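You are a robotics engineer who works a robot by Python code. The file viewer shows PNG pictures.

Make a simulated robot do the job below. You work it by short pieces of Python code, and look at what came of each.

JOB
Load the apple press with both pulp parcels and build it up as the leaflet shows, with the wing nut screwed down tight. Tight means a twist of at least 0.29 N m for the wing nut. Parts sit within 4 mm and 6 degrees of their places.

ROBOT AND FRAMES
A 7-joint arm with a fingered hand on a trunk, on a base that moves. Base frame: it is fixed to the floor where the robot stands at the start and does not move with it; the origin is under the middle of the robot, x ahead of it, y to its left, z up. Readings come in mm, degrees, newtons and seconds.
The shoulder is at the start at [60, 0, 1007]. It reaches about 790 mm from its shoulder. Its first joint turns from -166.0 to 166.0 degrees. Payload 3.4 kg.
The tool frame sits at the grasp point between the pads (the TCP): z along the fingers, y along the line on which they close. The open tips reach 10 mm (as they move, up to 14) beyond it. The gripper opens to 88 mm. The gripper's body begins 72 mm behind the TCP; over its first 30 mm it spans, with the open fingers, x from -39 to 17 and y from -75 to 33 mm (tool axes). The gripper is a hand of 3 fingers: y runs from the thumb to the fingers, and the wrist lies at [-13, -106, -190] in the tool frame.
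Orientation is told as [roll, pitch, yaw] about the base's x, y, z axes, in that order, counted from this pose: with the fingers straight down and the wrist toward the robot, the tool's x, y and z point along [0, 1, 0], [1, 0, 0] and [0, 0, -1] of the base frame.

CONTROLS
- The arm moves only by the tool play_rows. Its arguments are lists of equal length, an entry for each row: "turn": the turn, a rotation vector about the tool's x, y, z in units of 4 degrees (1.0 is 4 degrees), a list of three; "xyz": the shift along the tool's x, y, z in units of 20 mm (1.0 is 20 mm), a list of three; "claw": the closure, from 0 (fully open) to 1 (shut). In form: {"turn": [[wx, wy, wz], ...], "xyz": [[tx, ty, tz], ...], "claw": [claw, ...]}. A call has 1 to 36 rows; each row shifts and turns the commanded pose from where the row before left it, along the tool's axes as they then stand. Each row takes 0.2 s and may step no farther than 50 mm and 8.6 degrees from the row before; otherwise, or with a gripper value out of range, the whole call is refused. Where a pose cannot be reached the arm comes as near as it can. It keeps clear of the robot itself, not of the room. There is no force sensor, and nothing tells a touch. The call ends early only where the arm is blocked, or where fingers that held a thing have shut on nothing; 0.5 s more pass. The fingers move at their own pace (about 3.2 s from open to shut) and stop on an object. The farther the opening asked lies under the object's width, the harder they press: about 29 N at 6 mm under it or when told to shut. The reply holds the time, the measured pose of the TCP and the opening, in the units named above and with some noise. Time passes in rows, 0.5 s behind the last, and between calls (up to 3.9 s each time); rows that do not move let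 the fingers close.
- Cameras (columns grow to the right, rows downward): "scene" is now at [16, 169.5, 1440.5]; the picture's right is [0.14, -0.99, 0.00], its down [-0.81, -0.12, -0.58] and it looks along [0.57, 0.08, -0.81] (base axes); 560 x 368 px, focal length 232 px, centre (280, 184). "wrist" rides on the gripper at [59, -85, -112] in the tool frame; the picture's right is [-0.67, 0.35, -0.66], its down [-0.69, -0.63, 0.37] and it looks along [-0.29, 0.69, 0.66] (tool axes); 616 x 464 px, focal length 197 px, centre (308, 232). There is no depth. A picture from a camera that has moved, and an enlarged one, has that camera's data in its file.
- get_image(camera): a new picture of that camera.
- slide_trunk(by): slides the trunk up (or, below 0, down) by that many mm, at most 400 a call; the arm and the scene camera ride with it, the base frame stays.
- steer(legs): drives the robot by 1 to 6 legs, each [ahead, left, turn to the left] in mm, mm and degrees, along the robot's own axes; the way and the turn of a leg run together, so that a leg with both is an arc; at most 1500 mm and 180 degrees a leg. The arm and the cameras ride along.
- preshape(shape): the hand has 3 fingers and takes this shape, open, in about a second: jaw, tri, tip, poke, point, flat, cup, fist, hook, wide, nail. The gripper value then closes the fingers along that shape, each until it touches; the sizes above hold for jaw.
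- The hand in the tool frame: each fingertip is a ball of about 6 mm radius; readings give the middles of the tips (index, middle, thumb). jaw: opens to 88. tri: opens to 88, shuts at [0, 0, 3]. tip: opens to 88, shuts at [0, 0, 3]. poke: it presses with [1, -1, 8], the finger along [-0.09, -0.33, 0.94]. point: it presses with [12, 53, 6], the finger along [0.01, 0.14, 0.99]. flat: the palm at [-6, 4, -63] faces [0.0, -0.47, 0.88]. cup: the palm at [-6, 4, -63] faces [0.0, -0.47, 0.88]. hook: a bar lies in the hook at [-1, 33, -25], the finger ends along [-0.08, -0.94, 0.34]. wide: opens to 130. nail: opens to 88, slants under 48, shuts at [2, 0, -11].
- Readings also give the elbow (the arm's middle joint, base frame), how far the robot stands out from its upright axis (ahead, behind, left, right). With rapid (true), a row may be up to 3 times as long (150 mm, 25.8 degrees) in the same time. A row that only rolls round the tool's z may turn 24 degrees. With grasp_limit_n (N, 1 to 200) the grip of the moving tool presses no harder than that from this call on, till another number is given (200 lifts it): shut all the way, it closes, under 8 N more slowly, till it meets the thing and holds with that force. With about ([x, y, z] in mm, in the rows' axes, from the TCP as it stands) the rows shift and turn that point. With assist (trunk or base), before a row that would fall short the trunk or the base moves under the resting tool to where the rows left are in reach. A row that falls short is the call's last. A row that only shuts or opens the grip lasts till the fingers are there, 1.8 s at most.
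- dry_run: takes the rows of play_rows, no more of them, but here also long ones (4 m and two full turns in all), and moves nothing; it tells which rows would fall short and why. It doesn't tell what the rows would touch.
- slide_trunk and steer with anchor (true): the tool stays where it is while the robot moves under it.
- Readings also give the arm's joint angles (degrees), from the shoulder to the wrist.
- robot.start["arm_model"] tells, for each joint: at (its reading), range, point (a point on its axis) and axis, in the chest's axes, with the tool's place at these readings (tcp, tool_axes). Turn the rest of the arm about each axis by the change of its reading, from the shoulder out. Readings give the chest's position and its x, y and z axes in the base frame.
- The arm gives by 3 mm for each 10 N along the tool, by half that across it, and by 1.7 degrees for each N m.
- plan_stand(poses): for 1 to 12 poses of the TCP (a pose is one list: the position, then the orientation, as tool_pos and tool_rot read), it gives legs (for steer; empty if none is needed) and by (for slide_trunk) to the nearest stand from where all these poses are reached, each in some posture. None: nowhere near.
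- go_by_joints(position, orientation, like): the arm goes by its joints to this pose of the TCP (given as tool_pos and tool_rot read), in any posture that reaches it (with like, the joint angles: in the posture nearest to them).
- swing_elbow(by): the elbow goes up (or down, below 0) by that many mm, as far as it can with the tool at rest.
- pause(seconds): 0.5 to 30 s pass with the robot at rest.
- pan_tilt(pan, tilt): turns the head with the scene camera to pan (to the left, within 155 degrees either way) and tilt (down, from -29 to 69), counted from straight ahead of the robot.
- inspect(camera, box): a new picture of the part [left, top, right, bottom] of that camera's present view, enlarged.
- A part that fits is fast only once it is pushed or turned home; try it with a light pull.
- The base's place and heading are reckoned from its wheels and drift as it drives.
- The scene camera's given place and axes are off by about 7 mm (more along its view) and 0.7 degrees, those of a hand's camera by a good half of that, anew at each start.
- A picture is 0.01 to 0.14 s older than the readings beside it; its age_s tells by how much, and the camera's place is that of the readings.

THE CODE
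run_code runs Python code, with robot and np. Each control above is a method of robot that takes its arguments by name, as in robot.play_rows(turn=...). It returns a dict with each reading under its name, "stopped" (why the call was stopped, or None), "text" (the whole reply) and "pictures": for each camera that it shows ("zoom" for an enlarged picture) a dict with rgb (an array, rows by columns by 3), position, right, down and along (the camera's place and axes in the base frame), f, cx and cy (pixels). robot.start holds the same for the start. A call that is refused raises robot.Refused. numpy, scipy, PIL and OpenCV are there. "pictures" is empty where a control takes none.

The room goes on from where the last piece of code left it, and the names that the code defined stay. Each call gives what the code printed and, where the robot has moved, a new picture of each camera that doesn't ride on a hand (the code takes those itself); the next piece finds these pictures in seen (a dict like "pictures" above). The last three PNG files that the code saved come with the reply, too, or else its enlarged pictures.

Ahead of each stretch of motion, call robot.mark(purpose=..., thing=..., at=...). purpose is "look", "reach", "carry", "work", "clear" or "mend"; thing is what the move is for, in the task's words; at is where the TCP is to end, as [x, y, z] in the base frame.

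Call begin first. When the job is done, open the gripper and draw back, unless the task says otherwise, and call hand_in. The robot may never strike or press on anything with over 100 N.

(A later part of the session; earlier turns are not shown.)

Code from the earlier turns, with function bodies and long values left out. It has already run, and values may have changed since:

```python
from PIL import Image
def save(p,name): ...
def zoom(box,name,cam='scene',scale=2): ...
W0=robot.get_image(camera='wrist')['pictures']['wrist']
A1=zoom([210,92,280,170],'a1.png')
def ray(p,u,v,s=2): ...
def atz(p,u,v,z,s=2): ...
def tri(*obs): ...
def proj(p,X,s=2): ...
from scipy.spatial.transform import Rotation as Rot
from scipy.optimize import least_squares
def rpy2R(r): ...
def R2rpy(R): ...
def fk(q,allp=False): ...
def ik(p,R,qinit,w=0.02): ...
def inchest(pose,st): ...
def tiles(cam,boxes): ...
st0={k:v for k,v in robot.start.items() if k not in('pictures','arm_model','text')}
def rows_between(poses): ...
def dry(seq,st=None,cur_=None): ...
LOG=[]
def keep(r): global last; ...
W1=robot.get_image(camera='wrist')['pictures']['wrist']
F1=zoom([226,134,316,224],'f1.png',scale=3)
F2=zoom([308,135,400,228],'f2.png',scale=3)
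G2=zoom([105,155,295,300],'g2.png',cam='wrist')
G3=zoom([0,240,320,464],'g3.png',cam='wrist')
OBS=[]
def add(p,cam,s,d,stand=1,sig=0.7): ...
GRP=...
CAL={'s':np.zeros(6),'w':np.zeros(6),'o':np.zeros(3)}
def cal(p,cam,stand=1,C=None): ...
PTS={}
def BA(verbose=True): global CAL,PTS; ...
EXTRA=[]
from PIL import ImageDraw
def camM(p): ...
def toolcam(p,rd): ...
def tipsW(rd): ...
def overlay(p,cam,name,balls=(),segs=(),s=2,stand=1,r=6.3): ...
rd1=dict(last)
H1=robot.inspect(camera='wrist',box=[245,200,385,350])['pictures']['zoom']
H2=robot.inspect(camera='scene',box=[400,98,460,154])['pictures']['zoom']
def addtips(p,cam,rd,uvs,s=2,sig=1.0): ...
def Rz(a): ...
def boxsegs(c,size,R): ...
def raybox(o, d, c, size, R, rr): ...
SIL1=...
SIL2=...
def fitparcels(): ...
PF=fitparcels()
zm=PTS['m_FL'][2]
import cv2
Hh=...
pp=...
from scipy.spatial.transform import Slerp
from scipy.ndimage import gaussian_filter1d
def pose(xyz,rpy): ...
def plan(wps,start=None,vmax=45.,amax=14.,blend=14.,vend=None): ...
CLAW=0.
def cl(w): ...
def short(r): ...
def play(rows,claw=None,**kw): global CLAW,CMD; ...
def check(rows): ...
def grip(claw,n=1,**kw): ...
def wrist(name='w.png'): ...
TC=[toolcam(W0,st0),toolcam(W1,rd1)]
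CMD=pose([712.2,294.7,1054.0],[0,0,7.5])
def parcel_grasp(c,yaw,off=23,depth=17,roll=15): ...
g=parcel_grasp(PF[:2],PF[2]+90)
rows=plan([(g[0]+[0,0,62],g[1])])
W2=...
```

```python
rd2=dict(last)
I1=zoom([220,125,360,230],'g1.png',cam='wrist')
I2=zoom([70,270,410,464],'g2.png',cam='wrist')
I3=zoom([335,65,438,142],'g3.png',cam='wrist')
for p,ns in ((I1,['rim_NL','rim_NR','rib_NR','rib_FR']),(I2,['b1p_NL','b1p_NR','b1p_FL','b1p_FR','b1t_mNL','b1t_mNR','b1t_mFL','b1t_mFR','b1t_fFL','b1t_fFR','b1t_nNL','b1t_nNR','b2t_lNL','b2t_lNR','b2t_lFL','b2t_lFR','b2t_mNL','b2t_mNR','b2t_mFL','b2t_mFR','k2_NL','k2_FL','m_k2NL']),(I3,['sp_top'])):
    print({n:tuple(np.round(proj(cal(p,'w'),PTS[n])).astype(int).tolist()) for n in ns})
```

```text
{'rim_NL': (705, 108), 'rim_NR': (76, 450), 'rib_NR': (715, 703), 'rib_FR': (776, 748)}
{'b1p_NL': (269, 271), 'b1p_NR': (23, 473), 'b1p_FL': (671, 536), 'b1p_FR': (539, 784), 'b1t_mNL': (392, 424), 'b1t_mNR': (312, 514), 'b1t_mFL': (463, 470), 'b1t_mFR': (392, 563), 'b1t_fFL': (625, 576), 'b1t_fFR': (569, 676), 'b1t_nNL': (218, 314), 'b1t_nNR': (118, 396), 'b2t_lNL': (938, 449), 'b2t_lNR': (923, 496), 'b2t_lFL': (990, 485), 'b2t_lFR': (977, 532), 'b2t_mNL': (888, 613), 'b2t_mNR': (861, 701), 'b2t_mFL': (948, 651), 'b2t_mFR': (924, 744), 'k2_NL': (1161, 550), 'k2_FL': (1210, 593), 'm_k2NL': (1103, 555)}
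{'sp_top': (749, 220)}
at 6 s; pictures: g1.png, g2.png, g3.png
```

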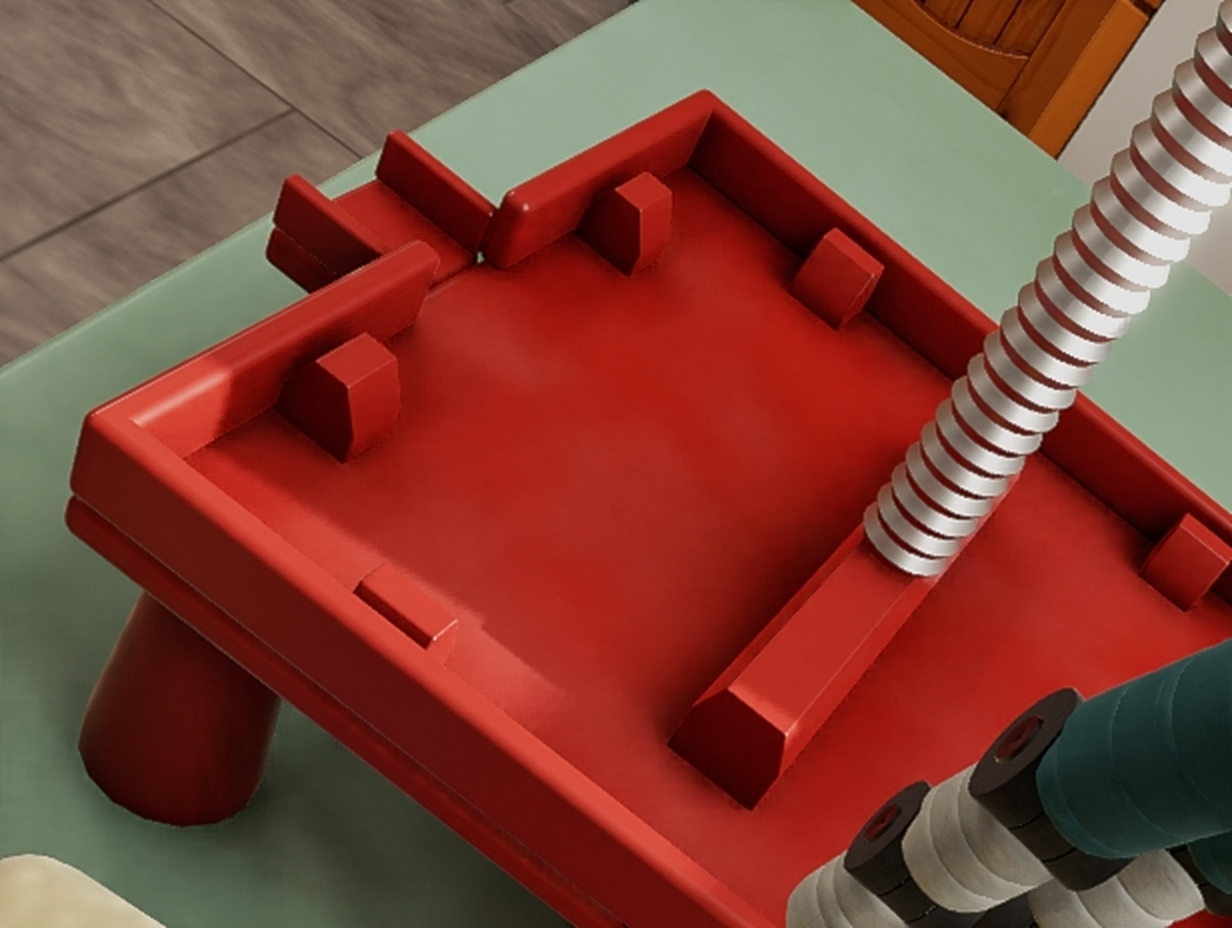

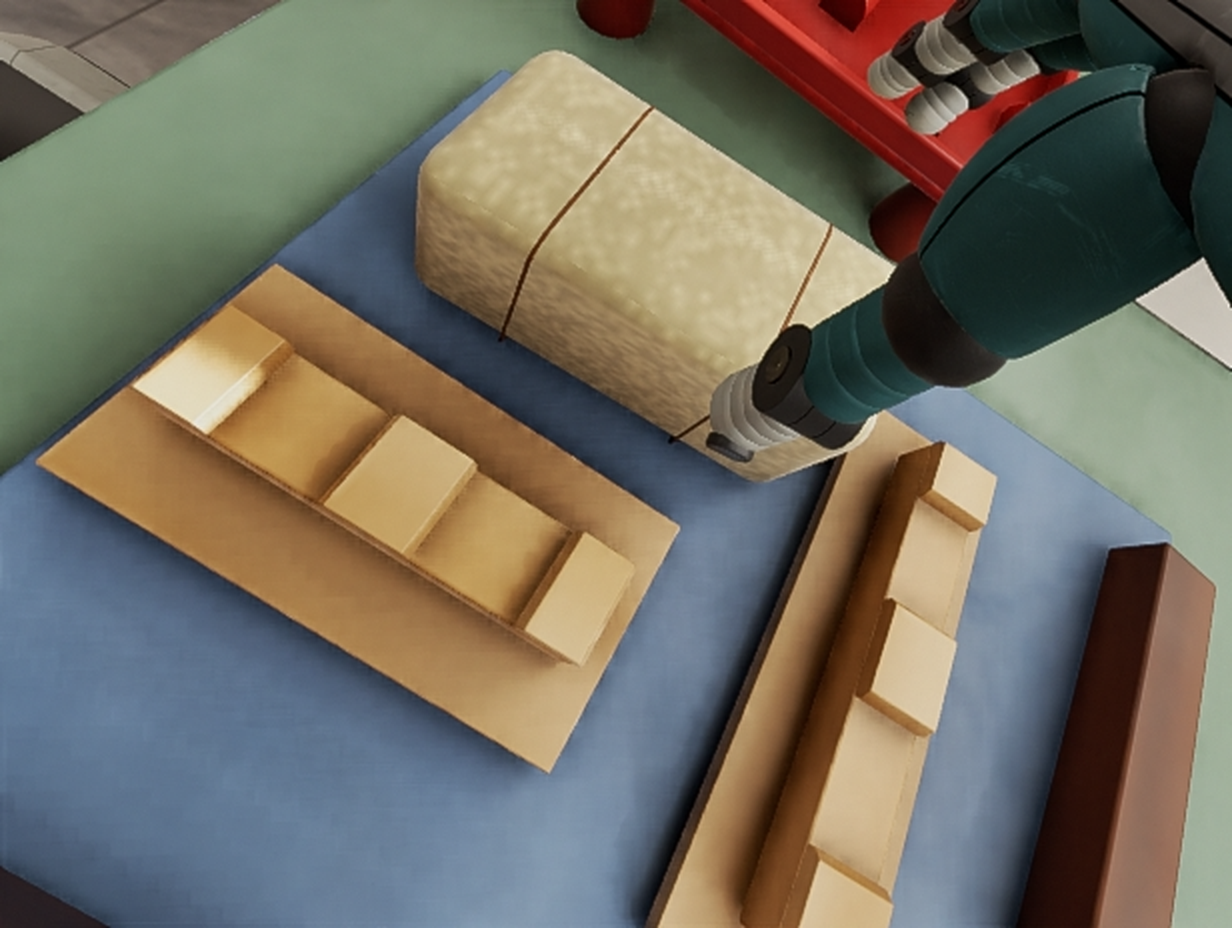

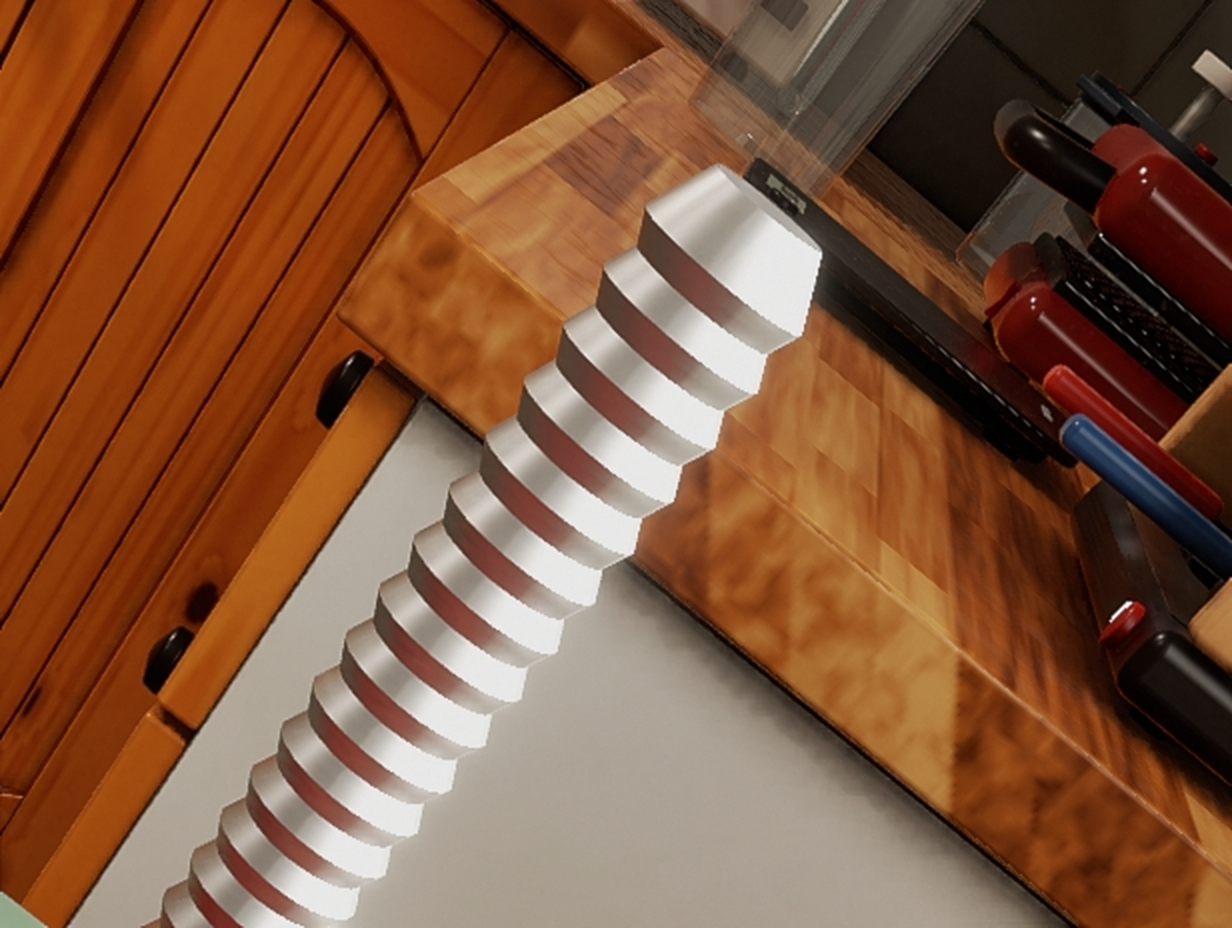

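```python
add(I1,'w',2,{'rim_NL':(706,88),'rim_NR':(86,415),'rib_NR':(728,688),'rib_FR':(786,734),'fl_ribNR':(668,744),'rim_iNR':(130,421),'rim_iNL':(712,108),'lug_nrFR':(348,386),'lug_nrFL':(398,358),'lug_nlFR':(640,210),'lug_nlFL':(671,191)},sig=1.3)
add(F1,'s',3,{'fl_ribNR':(1105,638),'rim_iNR':(1187,921),'rim_iNL':(406,785),'lug_nrFR':(1032,861),'lug_nrFL':(976,852),'lug_nlFR':(625,790),'lug_nlFL':(571,780)},sig=1)
add(I2,'w',2,{'b1p_NL':(276,263),'b1p_NR':(36,462),'b1p_FL':(680,527),'b1p_FR':(548,772),'b1t_mNL':(401,414),'b1t_mNR':(324,504),'b1t_mFL':(474,461),'b1t_mFR':(403,553),'b1t_fFL':(634,565),'b1t_fFR':(581,664),'b1t_nNL':(230,304),'b1t_nNR':(133,385),'b2t_lNL':(945,442),'b2t_lNR':(932,487),'b2t_lFL':(997,478),'b2t_lFR':(986,523),'b2t_mNL':(897,602),'b2t_mNR':(871,690),'b2t_mFL':(957,642),'b2t_mFR':(934,731),'k2_NL':(1168,544),'k2_FL':(1216,586),'m_k2NL':(1109,548),'m_NL':(503,70)},sig=0.7)
add(I3,'w',2,{'sp_top':(771,207)},sig=1.5)
BA();zm=PTS['m_FL'][2]
SIL1.append((I2,'w',1,2,[(600,75),(740,166),(860,243),(475,108),(510,76),(416,230),(460,311),(580,385),(700,457),(800,468)]))
PF=fitparcels()
zf=PTS['fl_ribNR'][2];c=cal(I1,'w')
PC=np.mean([PTS[k] for k in('rim_NL','rim_NR','rim_FL','rim_FR')],0);d=PTS['rim_FL']+PTS['rim_FR']-PTS['rim_NL']-PTS['rim_NR'];e=PTS['rim_FL']-PTS['rim_FR']+PTS['rim_NL']-PTS['rim_NR']
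PY=(np.degrees(np.arctan2(d[1],d[0]))+np.degrees(np.arctan2(e[1],e[0]))-90)/2
print(PC,PY,np.mean([PTS[k] for k in('rib_NL','rib_NR','rib_FL','rib_FR')],0),zf)
PC[2]=0
loc=lambda X:Rz(PY).T@(X-PC)
print([loc(atz(c,u,v,zf)) for u,v in [(668,744),(752,809),(344,463),(629,275),(838,329),(790,290)]])
c3=cal(I3,'w')
def onplane(c,u,v,P0,n,s=2):
    o,d=ray(c,u,v,s);return o+d*((P0-o)@n)/(d@n)
nn=PTS['sp_top']-c3['position'];nn[2]=0
print([onplane(c3,u,v,PTS['sp_top'],nn) for u,v in [(720,164),(822,252),(646,207),(803,336),(604,265),(193,852)]])
```

```text
{'s': array([-9.98, -8.18, 16.46, -0.39,  0.5 ,  0.28]), 'w': array([-1.27, -0.16, -3.69,  0.17,  0.26, -0.  ]), 'o': array([4.06, 6.58, 0.24])}
sd [1.22 0.81 1.55 0.05 0.1  0.1  0.43 0.41 0.43 0.09 0.1  0.09 1.06 1.41 0.05] pt sd [0.62 0.66 1.03] rms 0.65
  out bk_FR w 0 [-3.1  0.2]
  out rim_NR s 0 [-4.2 -0.9]
b1p_FL [690.4 419.9 807.6]; b1p_FR [696.5 367.1 807.7]; b1p_NL [562.8 405.2 807.7]; b1p_NR [569.2 352.1 807.5]; b1t_fFL [681.2 401.7 837.6]; b1t_fFR [683.6 382.7 837.6]; b1t_mFL [637.8 397.  837.5]; b1t_mFR [640.2 377.7 837.6]; b1t_mNL [619.1 394.7 837.7]; b1t_mNR [621.5 375.5 837.7]; b1t_nNL [575.8 389.6 837.5]; b1t_nNR [578.1 370.2 837.5]; b2p_FL [772.9 491.1 807.6]; b2p_FR [788.2 363.7 807.6]; b2p_NR [734.5 357.4 807.6]; b2t_lFL [757.7 478.  837.5]; b2t_lFR [758.9 464.3 837.7]; b2t_lNL [737.8 475.6 837.5]; b2t_lNR [739.4 461.8 837.7]; b2t_mFL [762.4 434.7 837.7]; b2t_mFR [764.5 415.7 837.7]; b2t_mNL [743.2 432.4 837.5]; b2t_mNR [745.5 413.6 837.6]; b2t_rFR [769.4 372.1 837.7]; b2t_rNR [750.4 370.1 837.5]; bk_FL [727.8 275.6 894.9]; bk_FR [740.6 140.7 894.7]; bk_NL [593.4 263.9 894.8]; bk_NR [605.1 129.8 895.1]; fl_ribNR [614.3 578.1 844.4]; h2_NL [583.1 272.8 830.1]; h2_NR [596.4 119.3 830. ]; h_FL [736.8 286.  881.1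]; h_NL [583.4 273.2 881.2]; h_NR [596.6 119.6 881.3]; k1_FL [695.5 320.5 825.3]; k1_FR [698.  298.1 825.3]; k1_NL [581.1 307.1 825.3]; k1_NR [583.8 284.4 825.4]; k2_FL [854.2 507.8 825.3]; k2_FR [850.9 392.4 825.3]; k2_NL [832.2 508.2 825.3]; k2_NR [829.4 392.7 825.3]; lug_FL [710.6 603.6 857.1]; lug_FR [711.3 589.9 857.3]; lug_NL [704.2 602.9 857.1]; lug_NR [704.7 589.2 857.3]; lug_nlFL [532.4 689.8 857.2]; lug_nlFR [533.3 676.5 857.2]; lug_nrFL [539.2 592.  857.1]; lug_nrFR [539.9 578.5 857.1]; m_FL [858.5 531.9 795.3]; m_FR [906.6 120.8 795.5]; m_NL [545.7 495.1 795.2]; m_NR [594.   84.1 795.4]; m_k2NL [832.8 508.9 795.5]; m_k2NR [830.5 392.9 795.5]; rib_FL [619.2 701.3 861.9]; rib_FR [628.8 579.3 861.8]; rib_NL [608.2 699.9 861.9]; rib_NR [617.2 578.  861.8]; rim_FL [709.7 744.2 859. ]; rim_FR [722.6 548.3 859.1]; rim_NL [515.1 731.1 859.2]; rim_NR [528.2 534.4 859.1]; rim_iFR [719.4 552.7 858.8]; rim_iNL [519.4 725.8 859. ]; rim_iNR [531.5 539.6 859.1]; sp_top [ 618.8  639.7 1017.5]; 
 [641.9 458.6   8.7 812.4 303.    6.3 126.1  52.9  75.3   8.9] 2.122485321514688 0.6040987842141866
[618.9 639.5 859.1] 3.870856953486843 [618.3 639.6 861.8] 844.4016584030044
[array([ -8.7, -60.8, 844.4]), array([  8.6, -60.6, 844.4]), array([-78.6, -56.1, 844.4]), array([-78.9,  42.8, 844.4]), array([-42.6,  79.1, 844.4]), array([-56.1,  79.2, 844.4])]
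[array([ 613.1,  639. , 1017.5]), array([ 624.6,  640.3, 1017.4]), array([ 610. ,  638.7, 1012.2]), array([ 627.7,  640.7, 1012.4]), array([ 609.9,  638.7, 1007.3]), array([610. , 638.7, 947.9])]
at 6 s; pictures: none, as the robot has not moved
```

```python
OBS=[o if not(o[3] in('rim_NL','rim_NR','rim_FL','rim_FR')) else o[:6]+(o[6]*3,) for o in OBS]
BA(False);print({k:PTS[k] for k in('m_FL','sp_top','fl_ribNR','b1p_NL','b1p_FL','rim_iNL','rim_iNR','rim_iFR')})
H3=robot.inspect(camera='scene',box=[305,130,375,176])['pictures']['zoom']
H4=robot.inspect(camera='wrist',box=[245,200,385,350])['pictures']['zoom']
overlay(H4,'w','o1.png',tipsW(last));overlay(H3,'s','o2.png',tipsW(last))
print(proj(cal(H4,'w'),tipsW(last)),proj(cal(H3,'s'),tipsW(last)))
```

```text
{'s': array([-10.29,  -8.38,  16.18,  -0.41,   0.51,   0.29]), 'w': array([-1.19, -0.18, -3.59,  0.15,  0.23,  0.  ]), 'o': array([3.95, 6.22, 0.25])}
sd [1.24 0.83 1.56 0.06 0.1  0.1  0.43 0.41 0.44 0.09 0.1  0.09 1.07 1.42 0.05] pt sd [0.66 0.69 1.04] rms 0.61
  out bk_FR w 0 [-3.1  0.2]
{'m_FL': array([858.6, 532. , 795.1]), 'sp_top': array([ 618.8,  639.9, 1017.4]), 'fl_ribNR': array([614.3, 578.3, 844.2]), 'b1p_NL': array([562.8, 405.3, 807.4]), 'b1p_FL': array([690.4, 420. , 807.4]), 'rim_iNL': array([519.4, 726.3, 858.5]), 'rim_iNR': array([531.3, 540. , 858.6]), 'rim_iFR': array([719.6, 553. , 858.3])}
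[[619.5 185.5]
 [676.4 247.3]
 [378.6 750.2]] [[262.3 613.9]
 [258.8 571.9]
 [750.7 641.1]]
at 6 s; pictures: o1.png, o2.png
```

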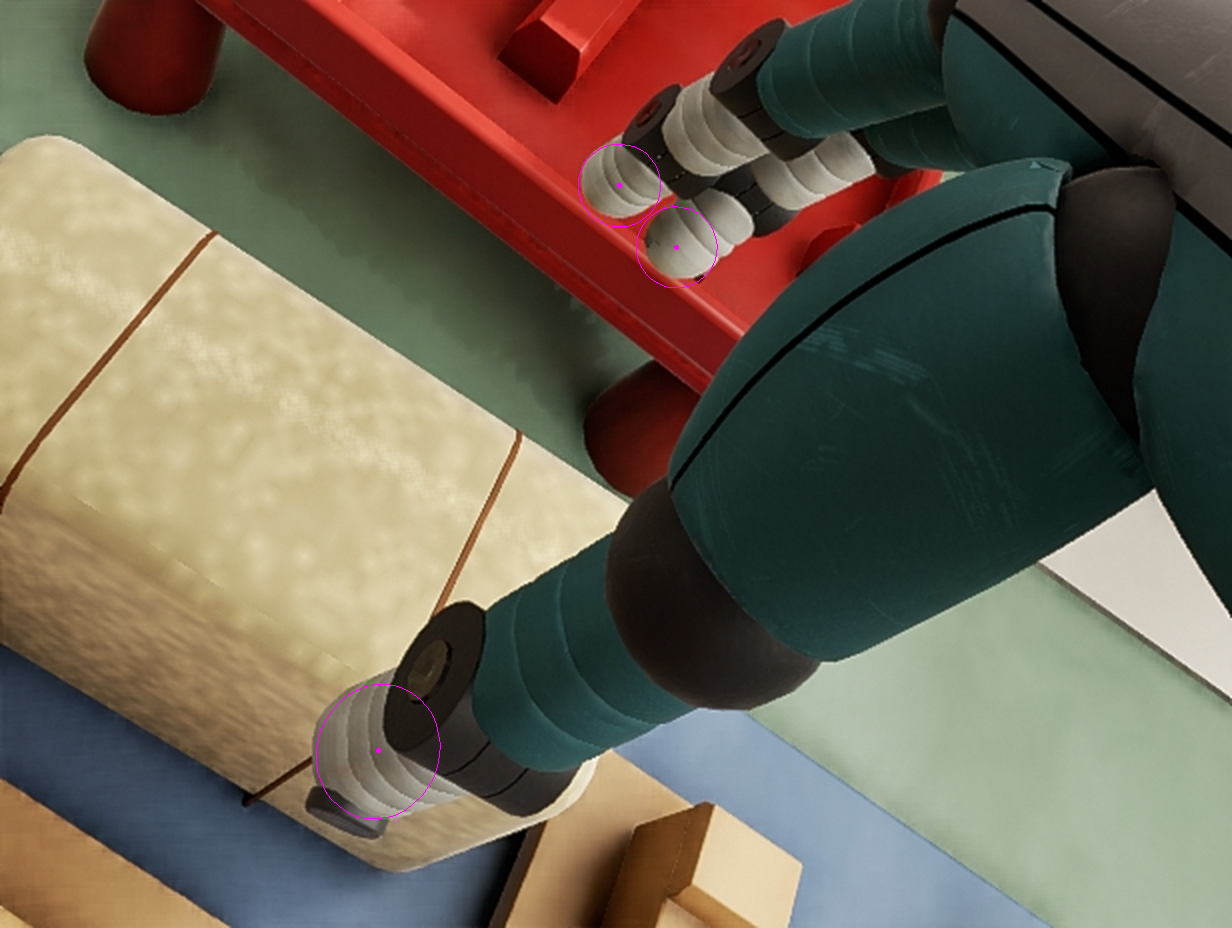

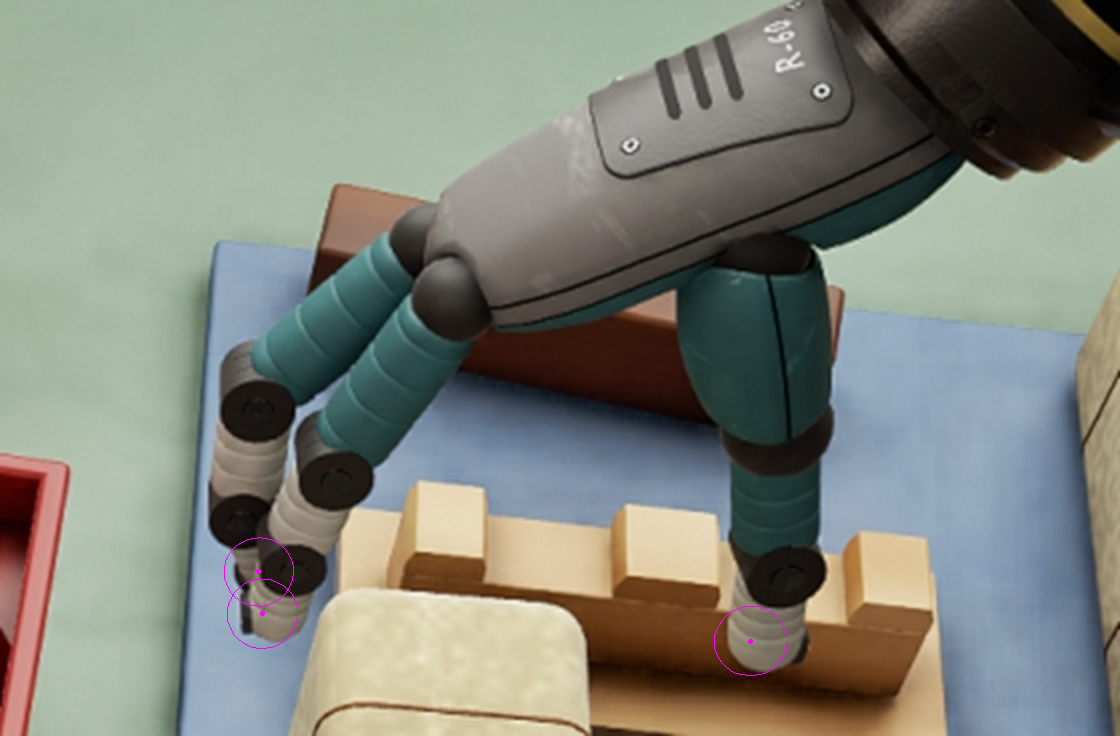

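```python
addtips(H4,'w',rd2,[(617,181),(681,243),(378,750)]);addtips(H3,'s',rd2,[(277,614),None,(764,638)],sig=0.7)
# extended camera model: + focal scale (%), k1 (%)
def cal(p,cam,stand=1,C=None):
    C=C or CAL;c=C[cam]
    M=np.array([p['right'],p['down'],p['along']]).T
    pos=p['position']+M@c[:3];M=M@Rot.from_rotvec(np.radians(c[3:6])).as_matrix()
    if stand==0:
        Rz_=Rot.from_rotvec([0,0,np.radians(C['o'][2])]).as_matrix();pos=Rz_@pos+np.r_[C['o'][:2],0];M=Rz_@M
    return dict(p,position=pos,right=M[:,0],down=M[:,1],along=M[:,2],f=p['f']*(1+c[6]/100),k1=c[7]/100)
def proj(p,X,s=2):
    d=np.array(X,float)-p['position'];z=d@p['along'];x=(d@p['right'])/z;y=(d@p['down'])/z;k=1+p.get('k1',0)*(x*x+y*y)
    return np.stack([(p['cx']+p['f']*x*k)*s,(p['cy']+p['f']*y*k)*s],-1)
def ray(p,u,v,s=2):
    xd=(u/s-p['cx'])/p['f'];yd=(v/s-p['cy'])/p['f'];x,y=xd,yd
    for i in range(4): k=1+p.get('k1',0)*(x*x+y*y);x,y=xd/k,yd/k
    d=p['along']+p['right']*x+p['down']*y
    return np.array(p['position'],float),d/np.linalg.norm(d)
CAL={'s':np.r_[CAL['s'][:6],0,0],'w':np.r_[CAL['w'][:6],0,0],'o':CAL['o']}
def BA(verbose=True,sf=1e-3,sk=1e-3):
    global CAL,PTS
    from collections import Counter
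    cnt=Counter(o[3] for o in OBS);names=[n for n in cnt if cnt[n]>1];idx={n:i for i,n in enumerate(names)}
    ob=[o for o in OBS if o[3] in idx]
    X0=np.array([tri(*[(cal(o[0],o[1],o[2]),o[4]*2,o[5]*2) for o in ob if o[3]==n])[0] for n in names])
    pics={}
    for o in ob: pics.setdefault(id(o[0]),[]).append(o)
    pl=[(v[0][0],v[0][1],v[0][2],np.array([idx[o[3]] for o in v]),np.array([o[4:6] for o in v]),np.array([o[6] for o in v])) for v in pics.values()]
    gs={}
    for n in names:
        g=GRP.get(n.split('_')[0])
        if g: gs.setdefault(g,[]).append(idx[n])
    def f(x):
        C={'s':x[:8],'w':x[8:16],'o':x[16:19]};X=x[19:].reshape(-1,3);res=[]
        for p,cam,stn,ii,uv,sg in pl: res.append(((proj(cal(p,cam,stn,C),X[ii],1)-uv)/sg[:,None]).ravel())
        for ii in gs.values(): res.append((X[ii,2]-X[ii,2].mean())/0.3)
        res.append(x[:19]/np.array([5,5,9,.45,.45,.45,sf,sk,2.5,2.5,4,.25,.25,.25,sf,sk,6,6,.5]))
        for fn in EXTRA: res.append(fn(C))
        return np.concatenate(res)
    s=least_squares(f,np.r_[CAL['s'][:6],0,0,CAL['w'][:6],0,0,CAL['o'],X0.ravel()],loss='soft_l1',f_scale=2)
    CAL={'s':s.x[:8],'w':s.x[8:16],'o':s.x[16:19]};PTS=dict(zip(names,s.x[19:].reshape(-1,3)))
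    sd=np.sqrt(np.diag(np.linalg.inv(s.jac.T@s.jac)))
    with np.printoptions(precision=2): print(CAL);print('sd',sd[:19],'pt sd',sd[19:].reshape(-1,3).mean(0),'chi2',np.sum(s.fun**2).round(1),len(s.fun)-len(s.x))
    k=0
    for p,cam,stn,ii,uv,sg in pl:
        for i in ii:
            e=s.fun[k:k+2];k+=2
            if np.linalg.norm(e)>2.5: print('  out',names[i],cam,stn,e)
    print({k:PTS[k] for k in (sorted(names) if verbose else ('m_FL','sp_top','fl_ribNR','b1p_NL','b1p_FL','rim_iNL','rim_iNR','rim_iFR'))})
BA(False);BA(False,sf=1.5,sk=2);BA(False,sf=1.5)
```

```text
{'s': array([-11.59,  -8.18,  13.62,  -0.46,   0.48,   0.28,   0.  ,   0.  ]), 'w': array([-0.86,  0.09, -3.1 ,  0.18,  0.12,  0.03,  0.  , -0.  ]), 'o': array([3.15, 3.92, 0.26])}
sd [1.14 0.74 1.34 0.05 0.09 0.09 0.   0.   0.36 0.33 0.32 0.08 0.08 0.07 0.   0.   0.95 1.19 0.05] pt sd [0.6  0.61 0.8 ] chi2 202.8 313
  out bk_FR w 0 [-3.  0.]
{'m_FL': array([859.4, 533.1, 793.3]), 'sp_top': array([ 618.8,  641.5, 1016.7]), 'fl_ribNR': array([614. , 579.6, 842.6]), 'b1p_NL': array([562.3, 405.5, 805.7]), 'b1p_FL': array([690.7, 420.4, 805.6]), 'rim_iNL': array([518.5, 728.3, 857. ]), 'rim_iNR': array([530.6, 541.1, 857.2]), 'rim_iFR': array([719.9, 554.2, 856.8])}
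{'s': array([-11.42,  -7.59,  10.39,  -0.41,   0.47,   0.27,   0.4 ,   0.22]), 'w': array([-0.86,  0.11, -3.22,  0.19,  0.11,  0.02,  0.06,  0.  ]), 'o': array([3.26, 3.87, 0.27])}
sd [1.26 0.96 2.87 0.07 0.09 0.09 0.37 0.19 0.39 0.37 0.55 0.1  0.09 0.07 0.19 0.07 0.98 1.2  0.05] pt sd [0.62 0.63 0.81] chi2 200.3 313
  out bk_FR w 0 [-3.1 -0.1]
{'m_FL': array([859.5, 533.2, 793.1]), 'sp_top': array([ 618.7,  641.6, 1016.7]), 'fl_ribNR': array([613.9, 579.6, 842.6]), 'b1p_NL': array([562.2, 405.5, 805.7]), 'b1p_FL': array([690.6, 420.5, 805.6]), 'rim_iNL': array([518.4, 728.4, 857. ]), 'rim_iNR': array([530.5, 541. , 857.2]), 'rim_iFR': array([719.9, 554.2, 856.8])}
{'s': array([-11.32,  -7.7 ,  11.82,  -0.42,   0.46,   0.27,   0.26,   0.  ]), 'w': array([-0.88,  0.12, -3.24,  0.2 ,  0.11,  0.02,  0.07, -0.  ]), 'o': array([3.27, 3.88, 0.27])}
sd [1.18 0.94 2.53 0.07 0.09 0.09 0.32 0.   0.36 0.35 0.5  0.09 0.08 0.07 0.17 0.   0.96 1.2  0.05] pt sd [0.61 0.62 0.8 ] chi2 201.7 313
  out b2t_mNR s 0 [-2.2 -1.2]
  out bk_FR w 0 [-2.9 -0. ]
{'m_FL': array([859.5, 533.2, 793.2]), 'sp_top': array([ 618.7,  641.5, 1016.7]), 'fl_ribNR': array([613.9, 579.6, 842.7]), 'b1p_NL': array([562.3, 405.5, 805.7]), 'b1p_FL': array([690.6, 420.4, 805.6]), 'rim_iNL': array([518.4, 728.3, 857.1]), 'rim_iNR': array([530.6, 541. , 857.2]), 'rim_iFR': array([719.8, 554.2, 856.8])}
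at 6 s; pictures: none, as the robot has not moved
```

```python
BA(False);zm=PTS['m_FL'][2];PF=fitparcels()
g=parcel_grasp(PF[:2],PF[2]+90,off=22);print(g[0])
robot.mark(purpose='reach',thing='first pulp parcel',at=g[0].tolist())
rows=plan([g],amax=8);play(rows,cl(68))
grip(1.0,2)
def attach(c,R): return (CMD[1].T@(c-CMD[0]),CMD[1].T@R)
def held(a,T=None):
    T=T or CMD;return T[0]+T[1]@a[0],T[1]@a[1]
ATT=attach(np.r_[PF[:2],zm+PF[8]/2],Rz(PF[2]))
Wg=robot.get_image(camera='wrist')['pictures']['wrist'];TC.append(toolcam(Wg,last))
overlay(Wg,'w','o0.png',segs=boxsegs(held(ATT)[0],PF[6:9],held(ATT)[1]))
robot.mark(purpose='carry',thing='first pulp parcel',at=[659,622,901])
play(plan([(g[0]+[0,0,22],g[1])],amax=5))
W3=robot.get_image(camera='wrist')['pictures']['wrist'];TC.append(toolcam(W3,last))
overlay(W3,'w','o1.png',segs=boxsegs(held(ATT)[0],PF[6:9],held(ATT)[1]))
S3=robot.inspect(camera='scene',box=[295,135,385,220])['pictures']['zoom']
overlay(S3,'s','o2.png',tipsW(last),segs=boxsegs(held(ATT)[0],PF[6:9],held(ATT)[1]))
```

```text
{'s': array([-11.59,  -8.18,  13.62,  -0.46,   0.48,   0.28,   0.  ,   0.  ]), 'w': array([-0.86,  0.09, -3.1 ,  0.18,  0.12,  0.03,  0.  , -0.  ]), 'o': array([3.15, 3.92, 0.26])}
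sd [1.14 0.74 1.34 0.05 0.09 0.09 0.   0.   0.36 0.33 0.32 0.08 0.08 0.07 0.   0.   0.95 1.19 0.05] pt sd [0.6  0.61 0.8 ] chi2 202.8 313
  out bk_FR w 0 [-3.  0.]
{'m_FL': array([859.4, 533.1, 793.3]), 'sp_top': array([ 618.8,  641.5, 1016.7]), 'fl_ribNR': array([614. , 579.6, 842.6]), 'b1p_NL': array([562.3, 405.5, 805.7]), 'b1p_FL': array([690.7, 420.4, 805.6]), 'rim_iNL': array([518.5, 728.3, 857. ]), 'rim_iNR': array([530.6, 541.1, 857.2]), 'rim_iFR': array([719.9, 554.2, 856.8])}

 [641.9 459.4   8.7 813.2 302.9   6.4 126.7  53.2  75.7   8.9] 2.173475468370288 0.6095781333032642
[663.6 462.7 851.9]
stopped None t 7.5 pos [664.6, 463.5, 851.6] rot [15.0, 0.1, 98.6] w 68.5 tips [[5.1, 40.1, 3.9], [-9.5, 40.1, 3.0], [-0.2, -40.4, 2.8]] q [-9.5, 43.7, -18.8, 81.6, 47.8, 82.7, -110.5] chest z 1007.4
   >> joints allow a turn about the tool's z of: [220.0, -50.0]
   cmd [663.6 462.7 851.9] [15.   0.  98.7] err [ 1.   0.8 -0.3] rows 5
stopped None t 9.8 pos [664.3, 463.7, 851.6] rot [15.0, 0.1, 98.7] w 40.0 tips [[5.4, 28.3, 2.7], [-10.0, 28.7, 2.5], [-0.1, -29.6, 3.0]] q [-9.5, 43.7, -18.8, 81.6, 47.8, 82.7, -110.6] chest z 1007.4
   >> joints allow a turn about the tool's z of: [220.0, -50.0]
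   cmd [663.6 462.7 851.9] [15.   0.  98.7] err [ 0.7  1.  -0.3] rows 2
stopped None t 11.1 pos [665.5, 463.1, 873.5] rot [15.0, 0.2, 98.7] w 39.6 tips [[3.9, 27.4, 2.9], [-10.0, 28.7, 2.5], [-0.2, -30.2, 3.1]] q [-9.4, 41.4, -19.0, 81.0, 46.8, 84.8, -108.7] chest z 1007.4
   >> joints allow a turn about the tool's z of: [220.0, -50.0]
   cmd [663.6 462.7 873.9] [15.   0.  98.7] err [ 1.9  0.4 -0.4] rows 4
at 11 s; pictures: scene, o0.png, o1.png, o2.png
```

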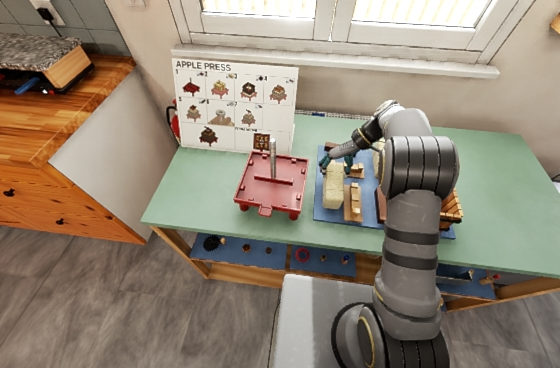

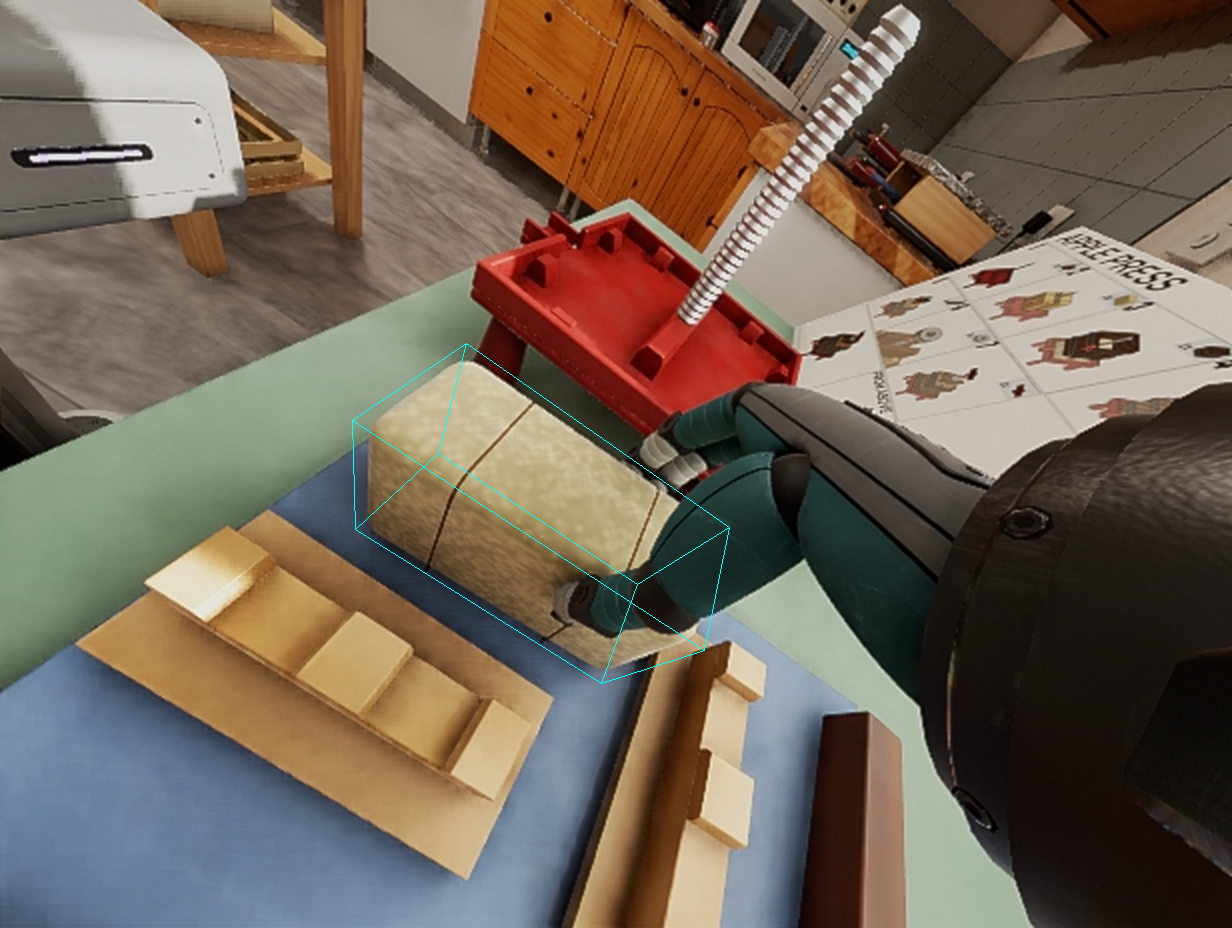

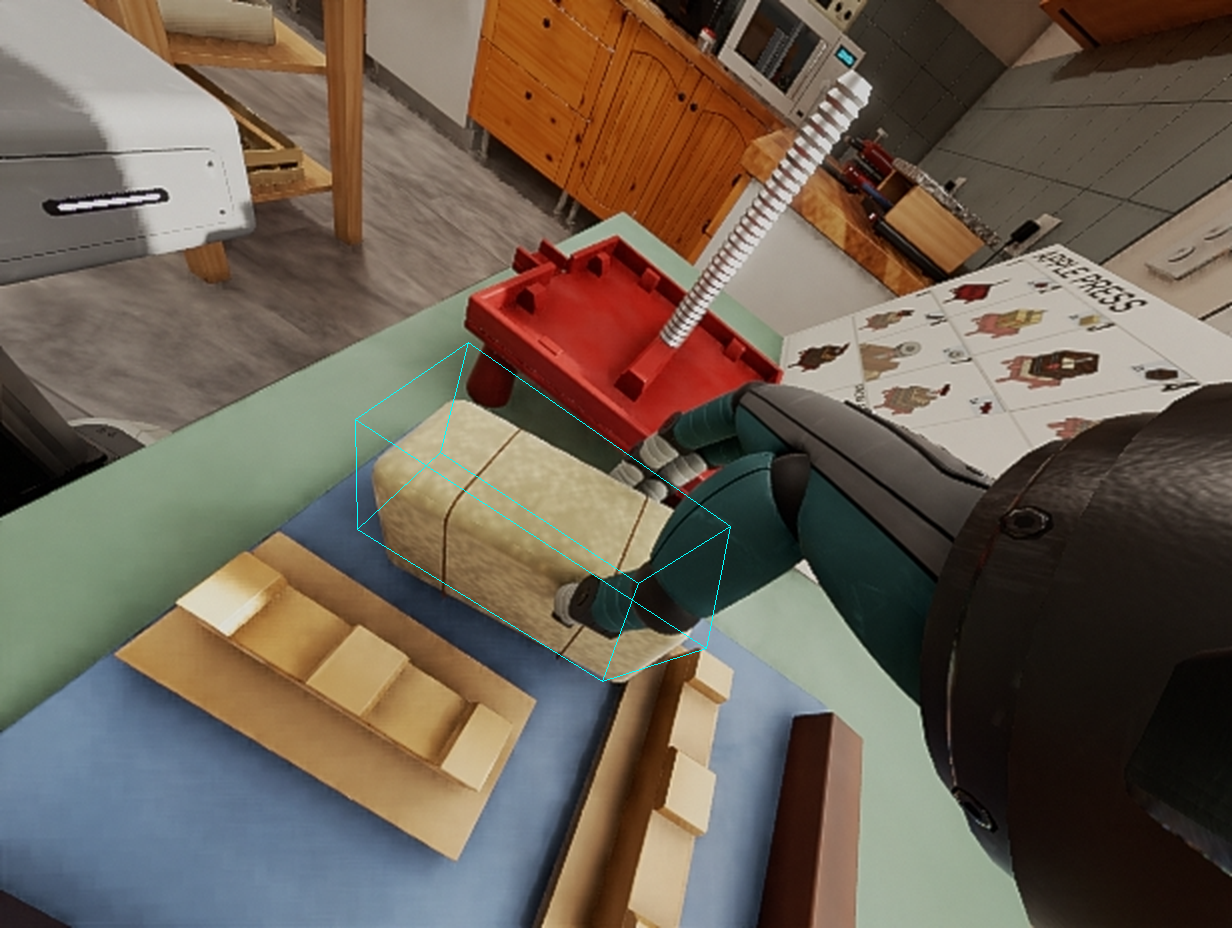

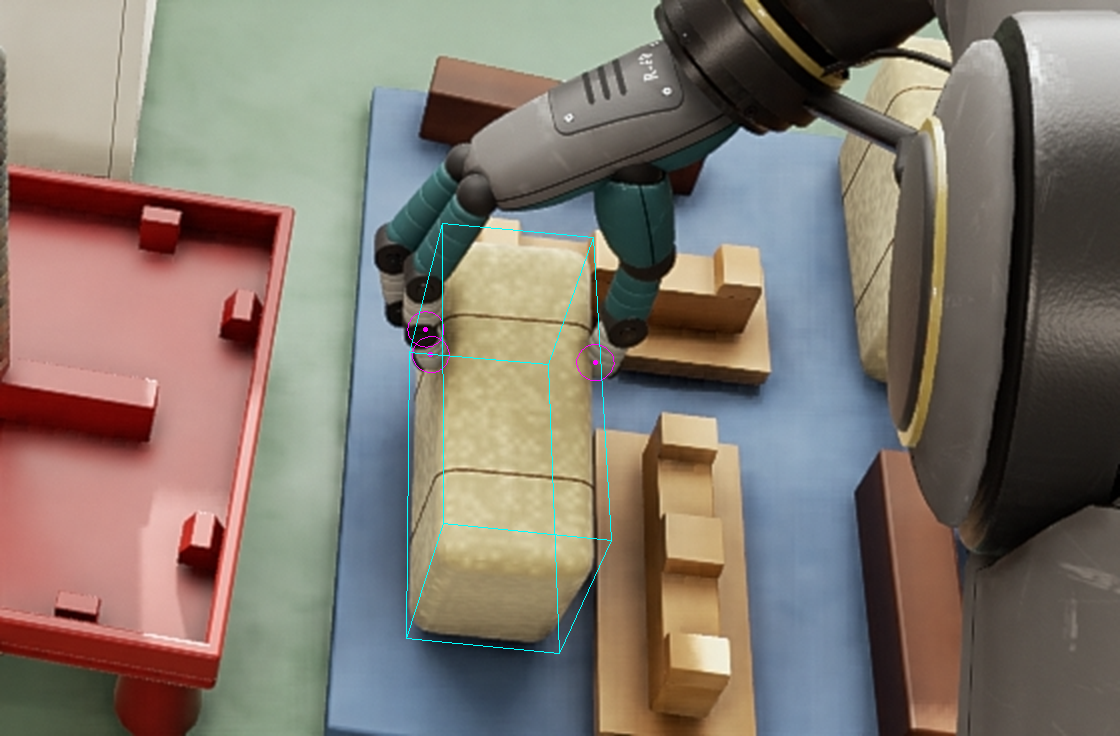

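```python
J1=zoom([170,185,370,355],'g1.png',cam='wrist')
J2=zoom([310,155,366,215],'g2.png')
```

```text
at 11 s; pictures: g1.png, g2.png
```

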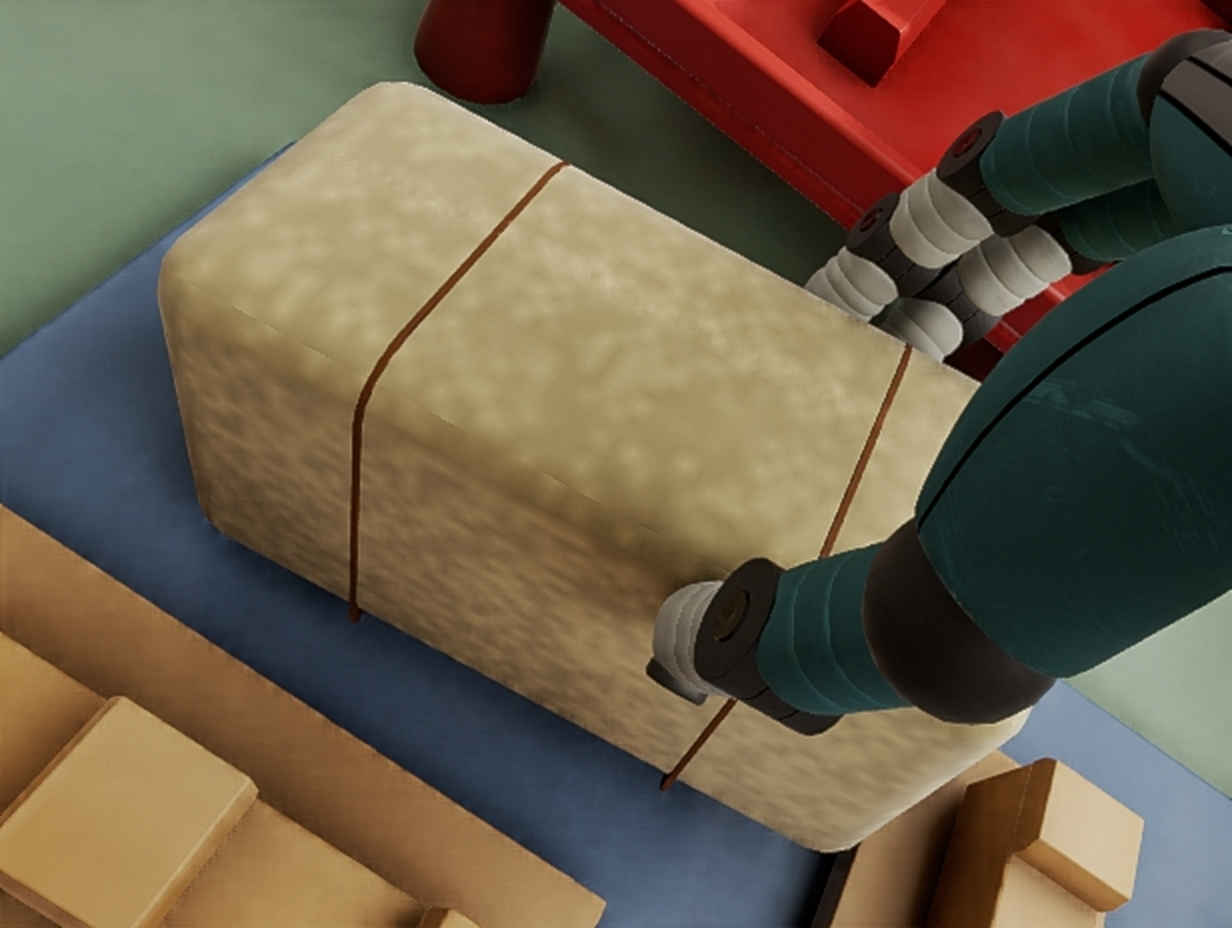

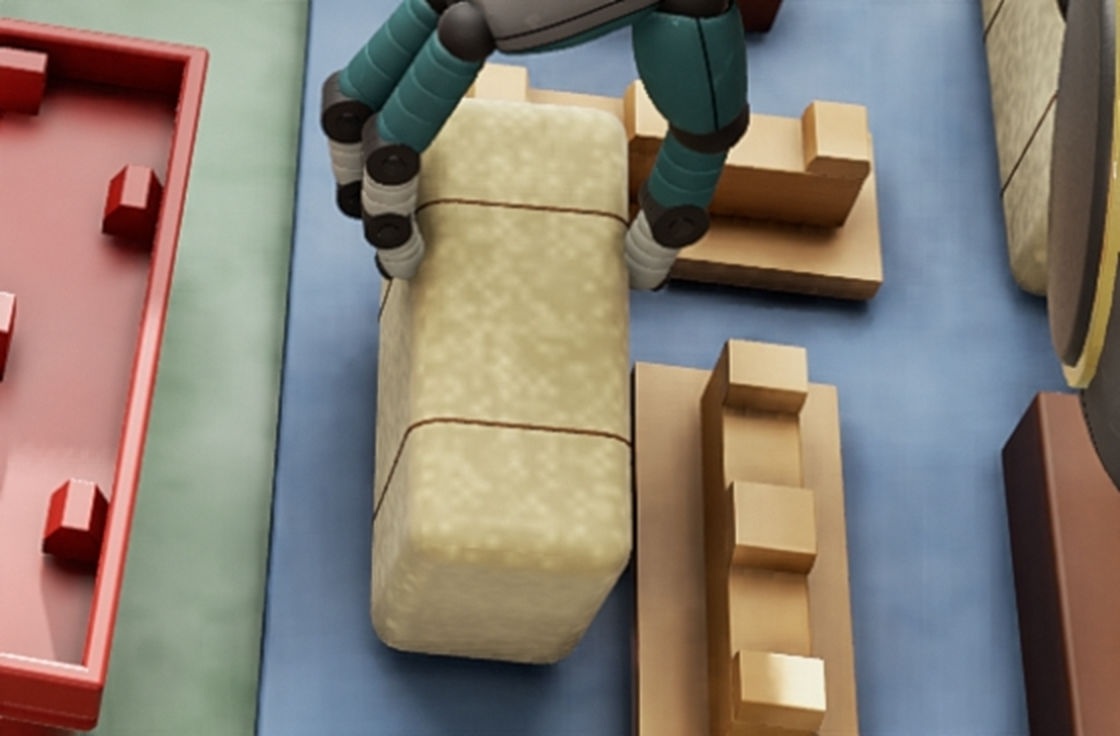

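```python
def sdf(Q,size,rr):
    Q=np.abs(Q)-(np.array(size)/2-rr);return np.linalg.norm(np.maximum(Q,0))+min(Q.max(),0)-rr
def fitp6(sil,strs,c0,R0_,ss=None,free=False):
    def f(x):
        c=c0+x[:3];R=Rot.from_rotvec(np.radians(x[3:6])).as_matrix()@R0_;res=[];size=PF[6:9]+(x[7:10] if free else 0);rr=PF[9]+(x[10] if free else 0)
        for p,cam,s,uvs in sil:
            cc=cal(p,cam)
            for u,v in uvs: res.append(raybox(*ray(cc,u,v,s),c,size,R,rr))
        for p,cam,s,sg,uvs in strs:
            cc=cal(p,cam)
            for u,v in uvs:
                o,d=ray(cc,u,v,s);ol=R.T@(o-c);dl=R.T@d;t0=-ol@dl;t=t0+np.linspace(-100,20,481);Q=np.abs(ol+np.outer(t,dl))-(size/2-rr)
                D=np.linalg.norm(np.maximum(Q,0),axis=1)+np.minimum(Q.max(1),0)-rr-0.3;i=np.argmax(D<0) if (D<0).any() else D.argmin()
                tt=t[i-1]+(t[i]-t[i-1])*D[i-1]/(D[i-1]-D[i]) if D[i]<0 else t[i]
                res.append((ol+tt*dl)[0]-sg*(31+x[6]))
        res.append((31+x[6]-(ss or 31))/(0.1 if ss else 10))
        return np.r_[res,x[7:]/3]
    s=least_squares(f,np.zeros(11)+1e-2,diff_step=None,x_scale=1,jac='3-point')
    c=c0+s.x[:3];R=Rot.from_rotvec(np.radians(s.x[3:6])).as_matrix()@R0_
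    print('c',c,'rpy',Rot.from_matrix(R).as_euler('xyz',degrees=True),'s',round(31+s.x[6],1),'dsize',s.x[7:],'rms',s.fun.std().round(2),'lowest',round(c[2]-np.abs(R[2])@(PF[6:9]/2-PF[9])-PF[9],1))
    return c,R
c_,R_=fitp6([(J1,'w',2,[(480,119),(640,203),(780,277),(950,367),(230,197),(330,118),(172,370),(192,465),(280,568),(480,677),(600,742),(750,820),(900,816),(960,777)]),
 (J2,'s',2,[(500,99),(590,106),(629,330),(632,480),(377,380),(372,570),(440,655),(520,661),(600,606)])],
 [(J1,'w',2,-1,[(520,207),(430,308),(356,470),(354,570)]),(J1,'w',2,1,[(890,395),(845,505),(700,742)]),(J2,'s',2,-1,[(470,422),(580,431),(388,478)]),(J2,'s',2,1,[(480,202),(580,210)])],*held(ATT),free=True)
print(held(ATT)[0], 'tips in parcel',(tipsW(last)-c_)@R_)
```

```text
c [647.5 458.9 842.3] rpy [-0.4 -9.9  9. ] s 29.4 dsize [ 0.4 -0.5  0.3  1.1] rms 0.24 lowest 795.5
[641.9 459.4 853.1] tips in parcel [[ 18.9  28.6  26.6]
 [ 31.7  29.8  21.1]
 [ 22.2 -29.   24.6]]
at 11 s; pictures: none, as the robot has not moved
```

```python
with np.printoptions(precision=2):
    print(np.array([t[0] for t in TC]))
    for w in (W2,Wg,W3,J1): print(w['position'],R2rpy(camM(w)@TC[0][1].T),w['age_s'])
for l in LOG[-3:]: print(l)
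# closer look at the contacts
K1=zoom([265,215,368,325],'g1.png',cam='wrist')
Image.fromarray(Wg['rgb'][200:340,250:400]).resize((1200,1120),Image.LANCZOS).save('g2.png')
```

```text
[[  59.2   -85.7  -110.6 ]
 [  59.01  -86.51 -111.  ]
 [  59.52  -86.23 -111.81]
 [  59.68  -85.04 -111.61]
 [  60.69  -85.09 -111.18]]
[ 650.   373.1 1033.9] [15.13  0.25 98.64] 0.041
[648.7 375.5 975. ] [14.94  0.14 98.68] 0.051
[648.8 374.9 996.9] [15.05  0.17 98.67] 0.049
[648.8 374.9 996.9] [15.05  0.17 98.67] 0.049
{'stopped': None, 'time_s': 7.5, 'tool_pos': [664.6, 463.5, 851.6], 'tool_rot': [15.0, 0.1, 98.6], 'gripper_width': 68.5, 'shape': 'jaw', 'fingertips': [[5.1, 40.1, 3.9], [-9.5, 40.1, 3.0], [-0.2, -40.4, 2.8]], 'joint angles': [-9.5, 43.7, -18.8, 81.6, 47.8, 82.7, -110.5], 'elbow': [459.2, 386.9, 1172.3], "joints allow a turn about the tool's z of": [220.0, -50.0], 'trunk travel left (down, up)': [-480.0, 110.0], 'robot x, y, heading': [206.3, 328.0, 7.3], 'stands out': [591.0, 254.0, 259.0, 258.0], 'chest position': [205.0, 327.3, 1007.4], 'chest axes': [[0.9914, 0.1307, 0.0], [-0.1307, 0.9914, -0.0006], [-0.0001, 0.0006, 1.0]], 'head pan, tilt': [8.2, 54.5]}
{'stopped': None, 'time_s': 9.8, 'tool_pos': [664.3, 463.7, 851.6], 'tool_rot': [15.0, 0.1, 98.7], 'gripper_width': 40.0, 'shape': 'jaw', 'fingertips': [[5.4, 28.3, 2.7], [-10.0, 28.7, 2.5], [-0.1, -29.6, 3.0]], 'joint angles': [-9.5, 43.7, -18.8, 81.6, 47.8, 82.7, -110.6], 'elbow': [459.2, 386.9, 1172.3], "joints allow a turn about the tool's z of": [220.0, -50.0], 'trunk travel left (down, up)': [-480.0, 110.0], 'robot x, y, heading': [206.3, 328.0, 7.3], 'stands out': [591.0, 254.0, 259.0, 258.0], 'chest position': [204.9, 327.4, 1007.4], 'chest axes': [[0.9914, 0.1307, 0.0001], [-0.1307, 0.9914, -0.0007], [-0.0001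, 0.0007, 1.0]], 'head pan, tilt': [8.2, 54.5]}
{'stopped': None, 'time_s': 11.1, 'tool_pos': [665.5, 463.1, 873.5], 'tool_rot': [15.0, 0.2, 98.7], 'gripper_width': 39.6, 'shape': 'jaw', 'fingertips': [[3.9, 27.4, 2.9], [-10.0, 28.7, 2.5], [-0.2, -30.2, 3.1]], 'joint angles': [-9.4, 41.4, -19.0, 81.0, 46.8, 84.8, -108.7], 'elbow': [454.7, 381.4, 1180.2], "joints allow a turn about the tool's z of": [220.0, -50.0], 'trunk travel left (down, up)': [-480.0, 110.0], 'robot x, y, heading': [206.3, 328.0, 7.3], 'stands out': [591.0, 254.0, 259.0, 258.0], 'chest position': [205.2, 327.3, 1007.4], 'chest axes': [[0.9914, 0.1307, -0.0002], [-0.1307, 0.9914, -0.0006], [0.0001, 0.0006, 1.0]], 'head pan, tilt': [8.2, 54.5]}
at 11 s; pictures: g1.png, g2.png
```

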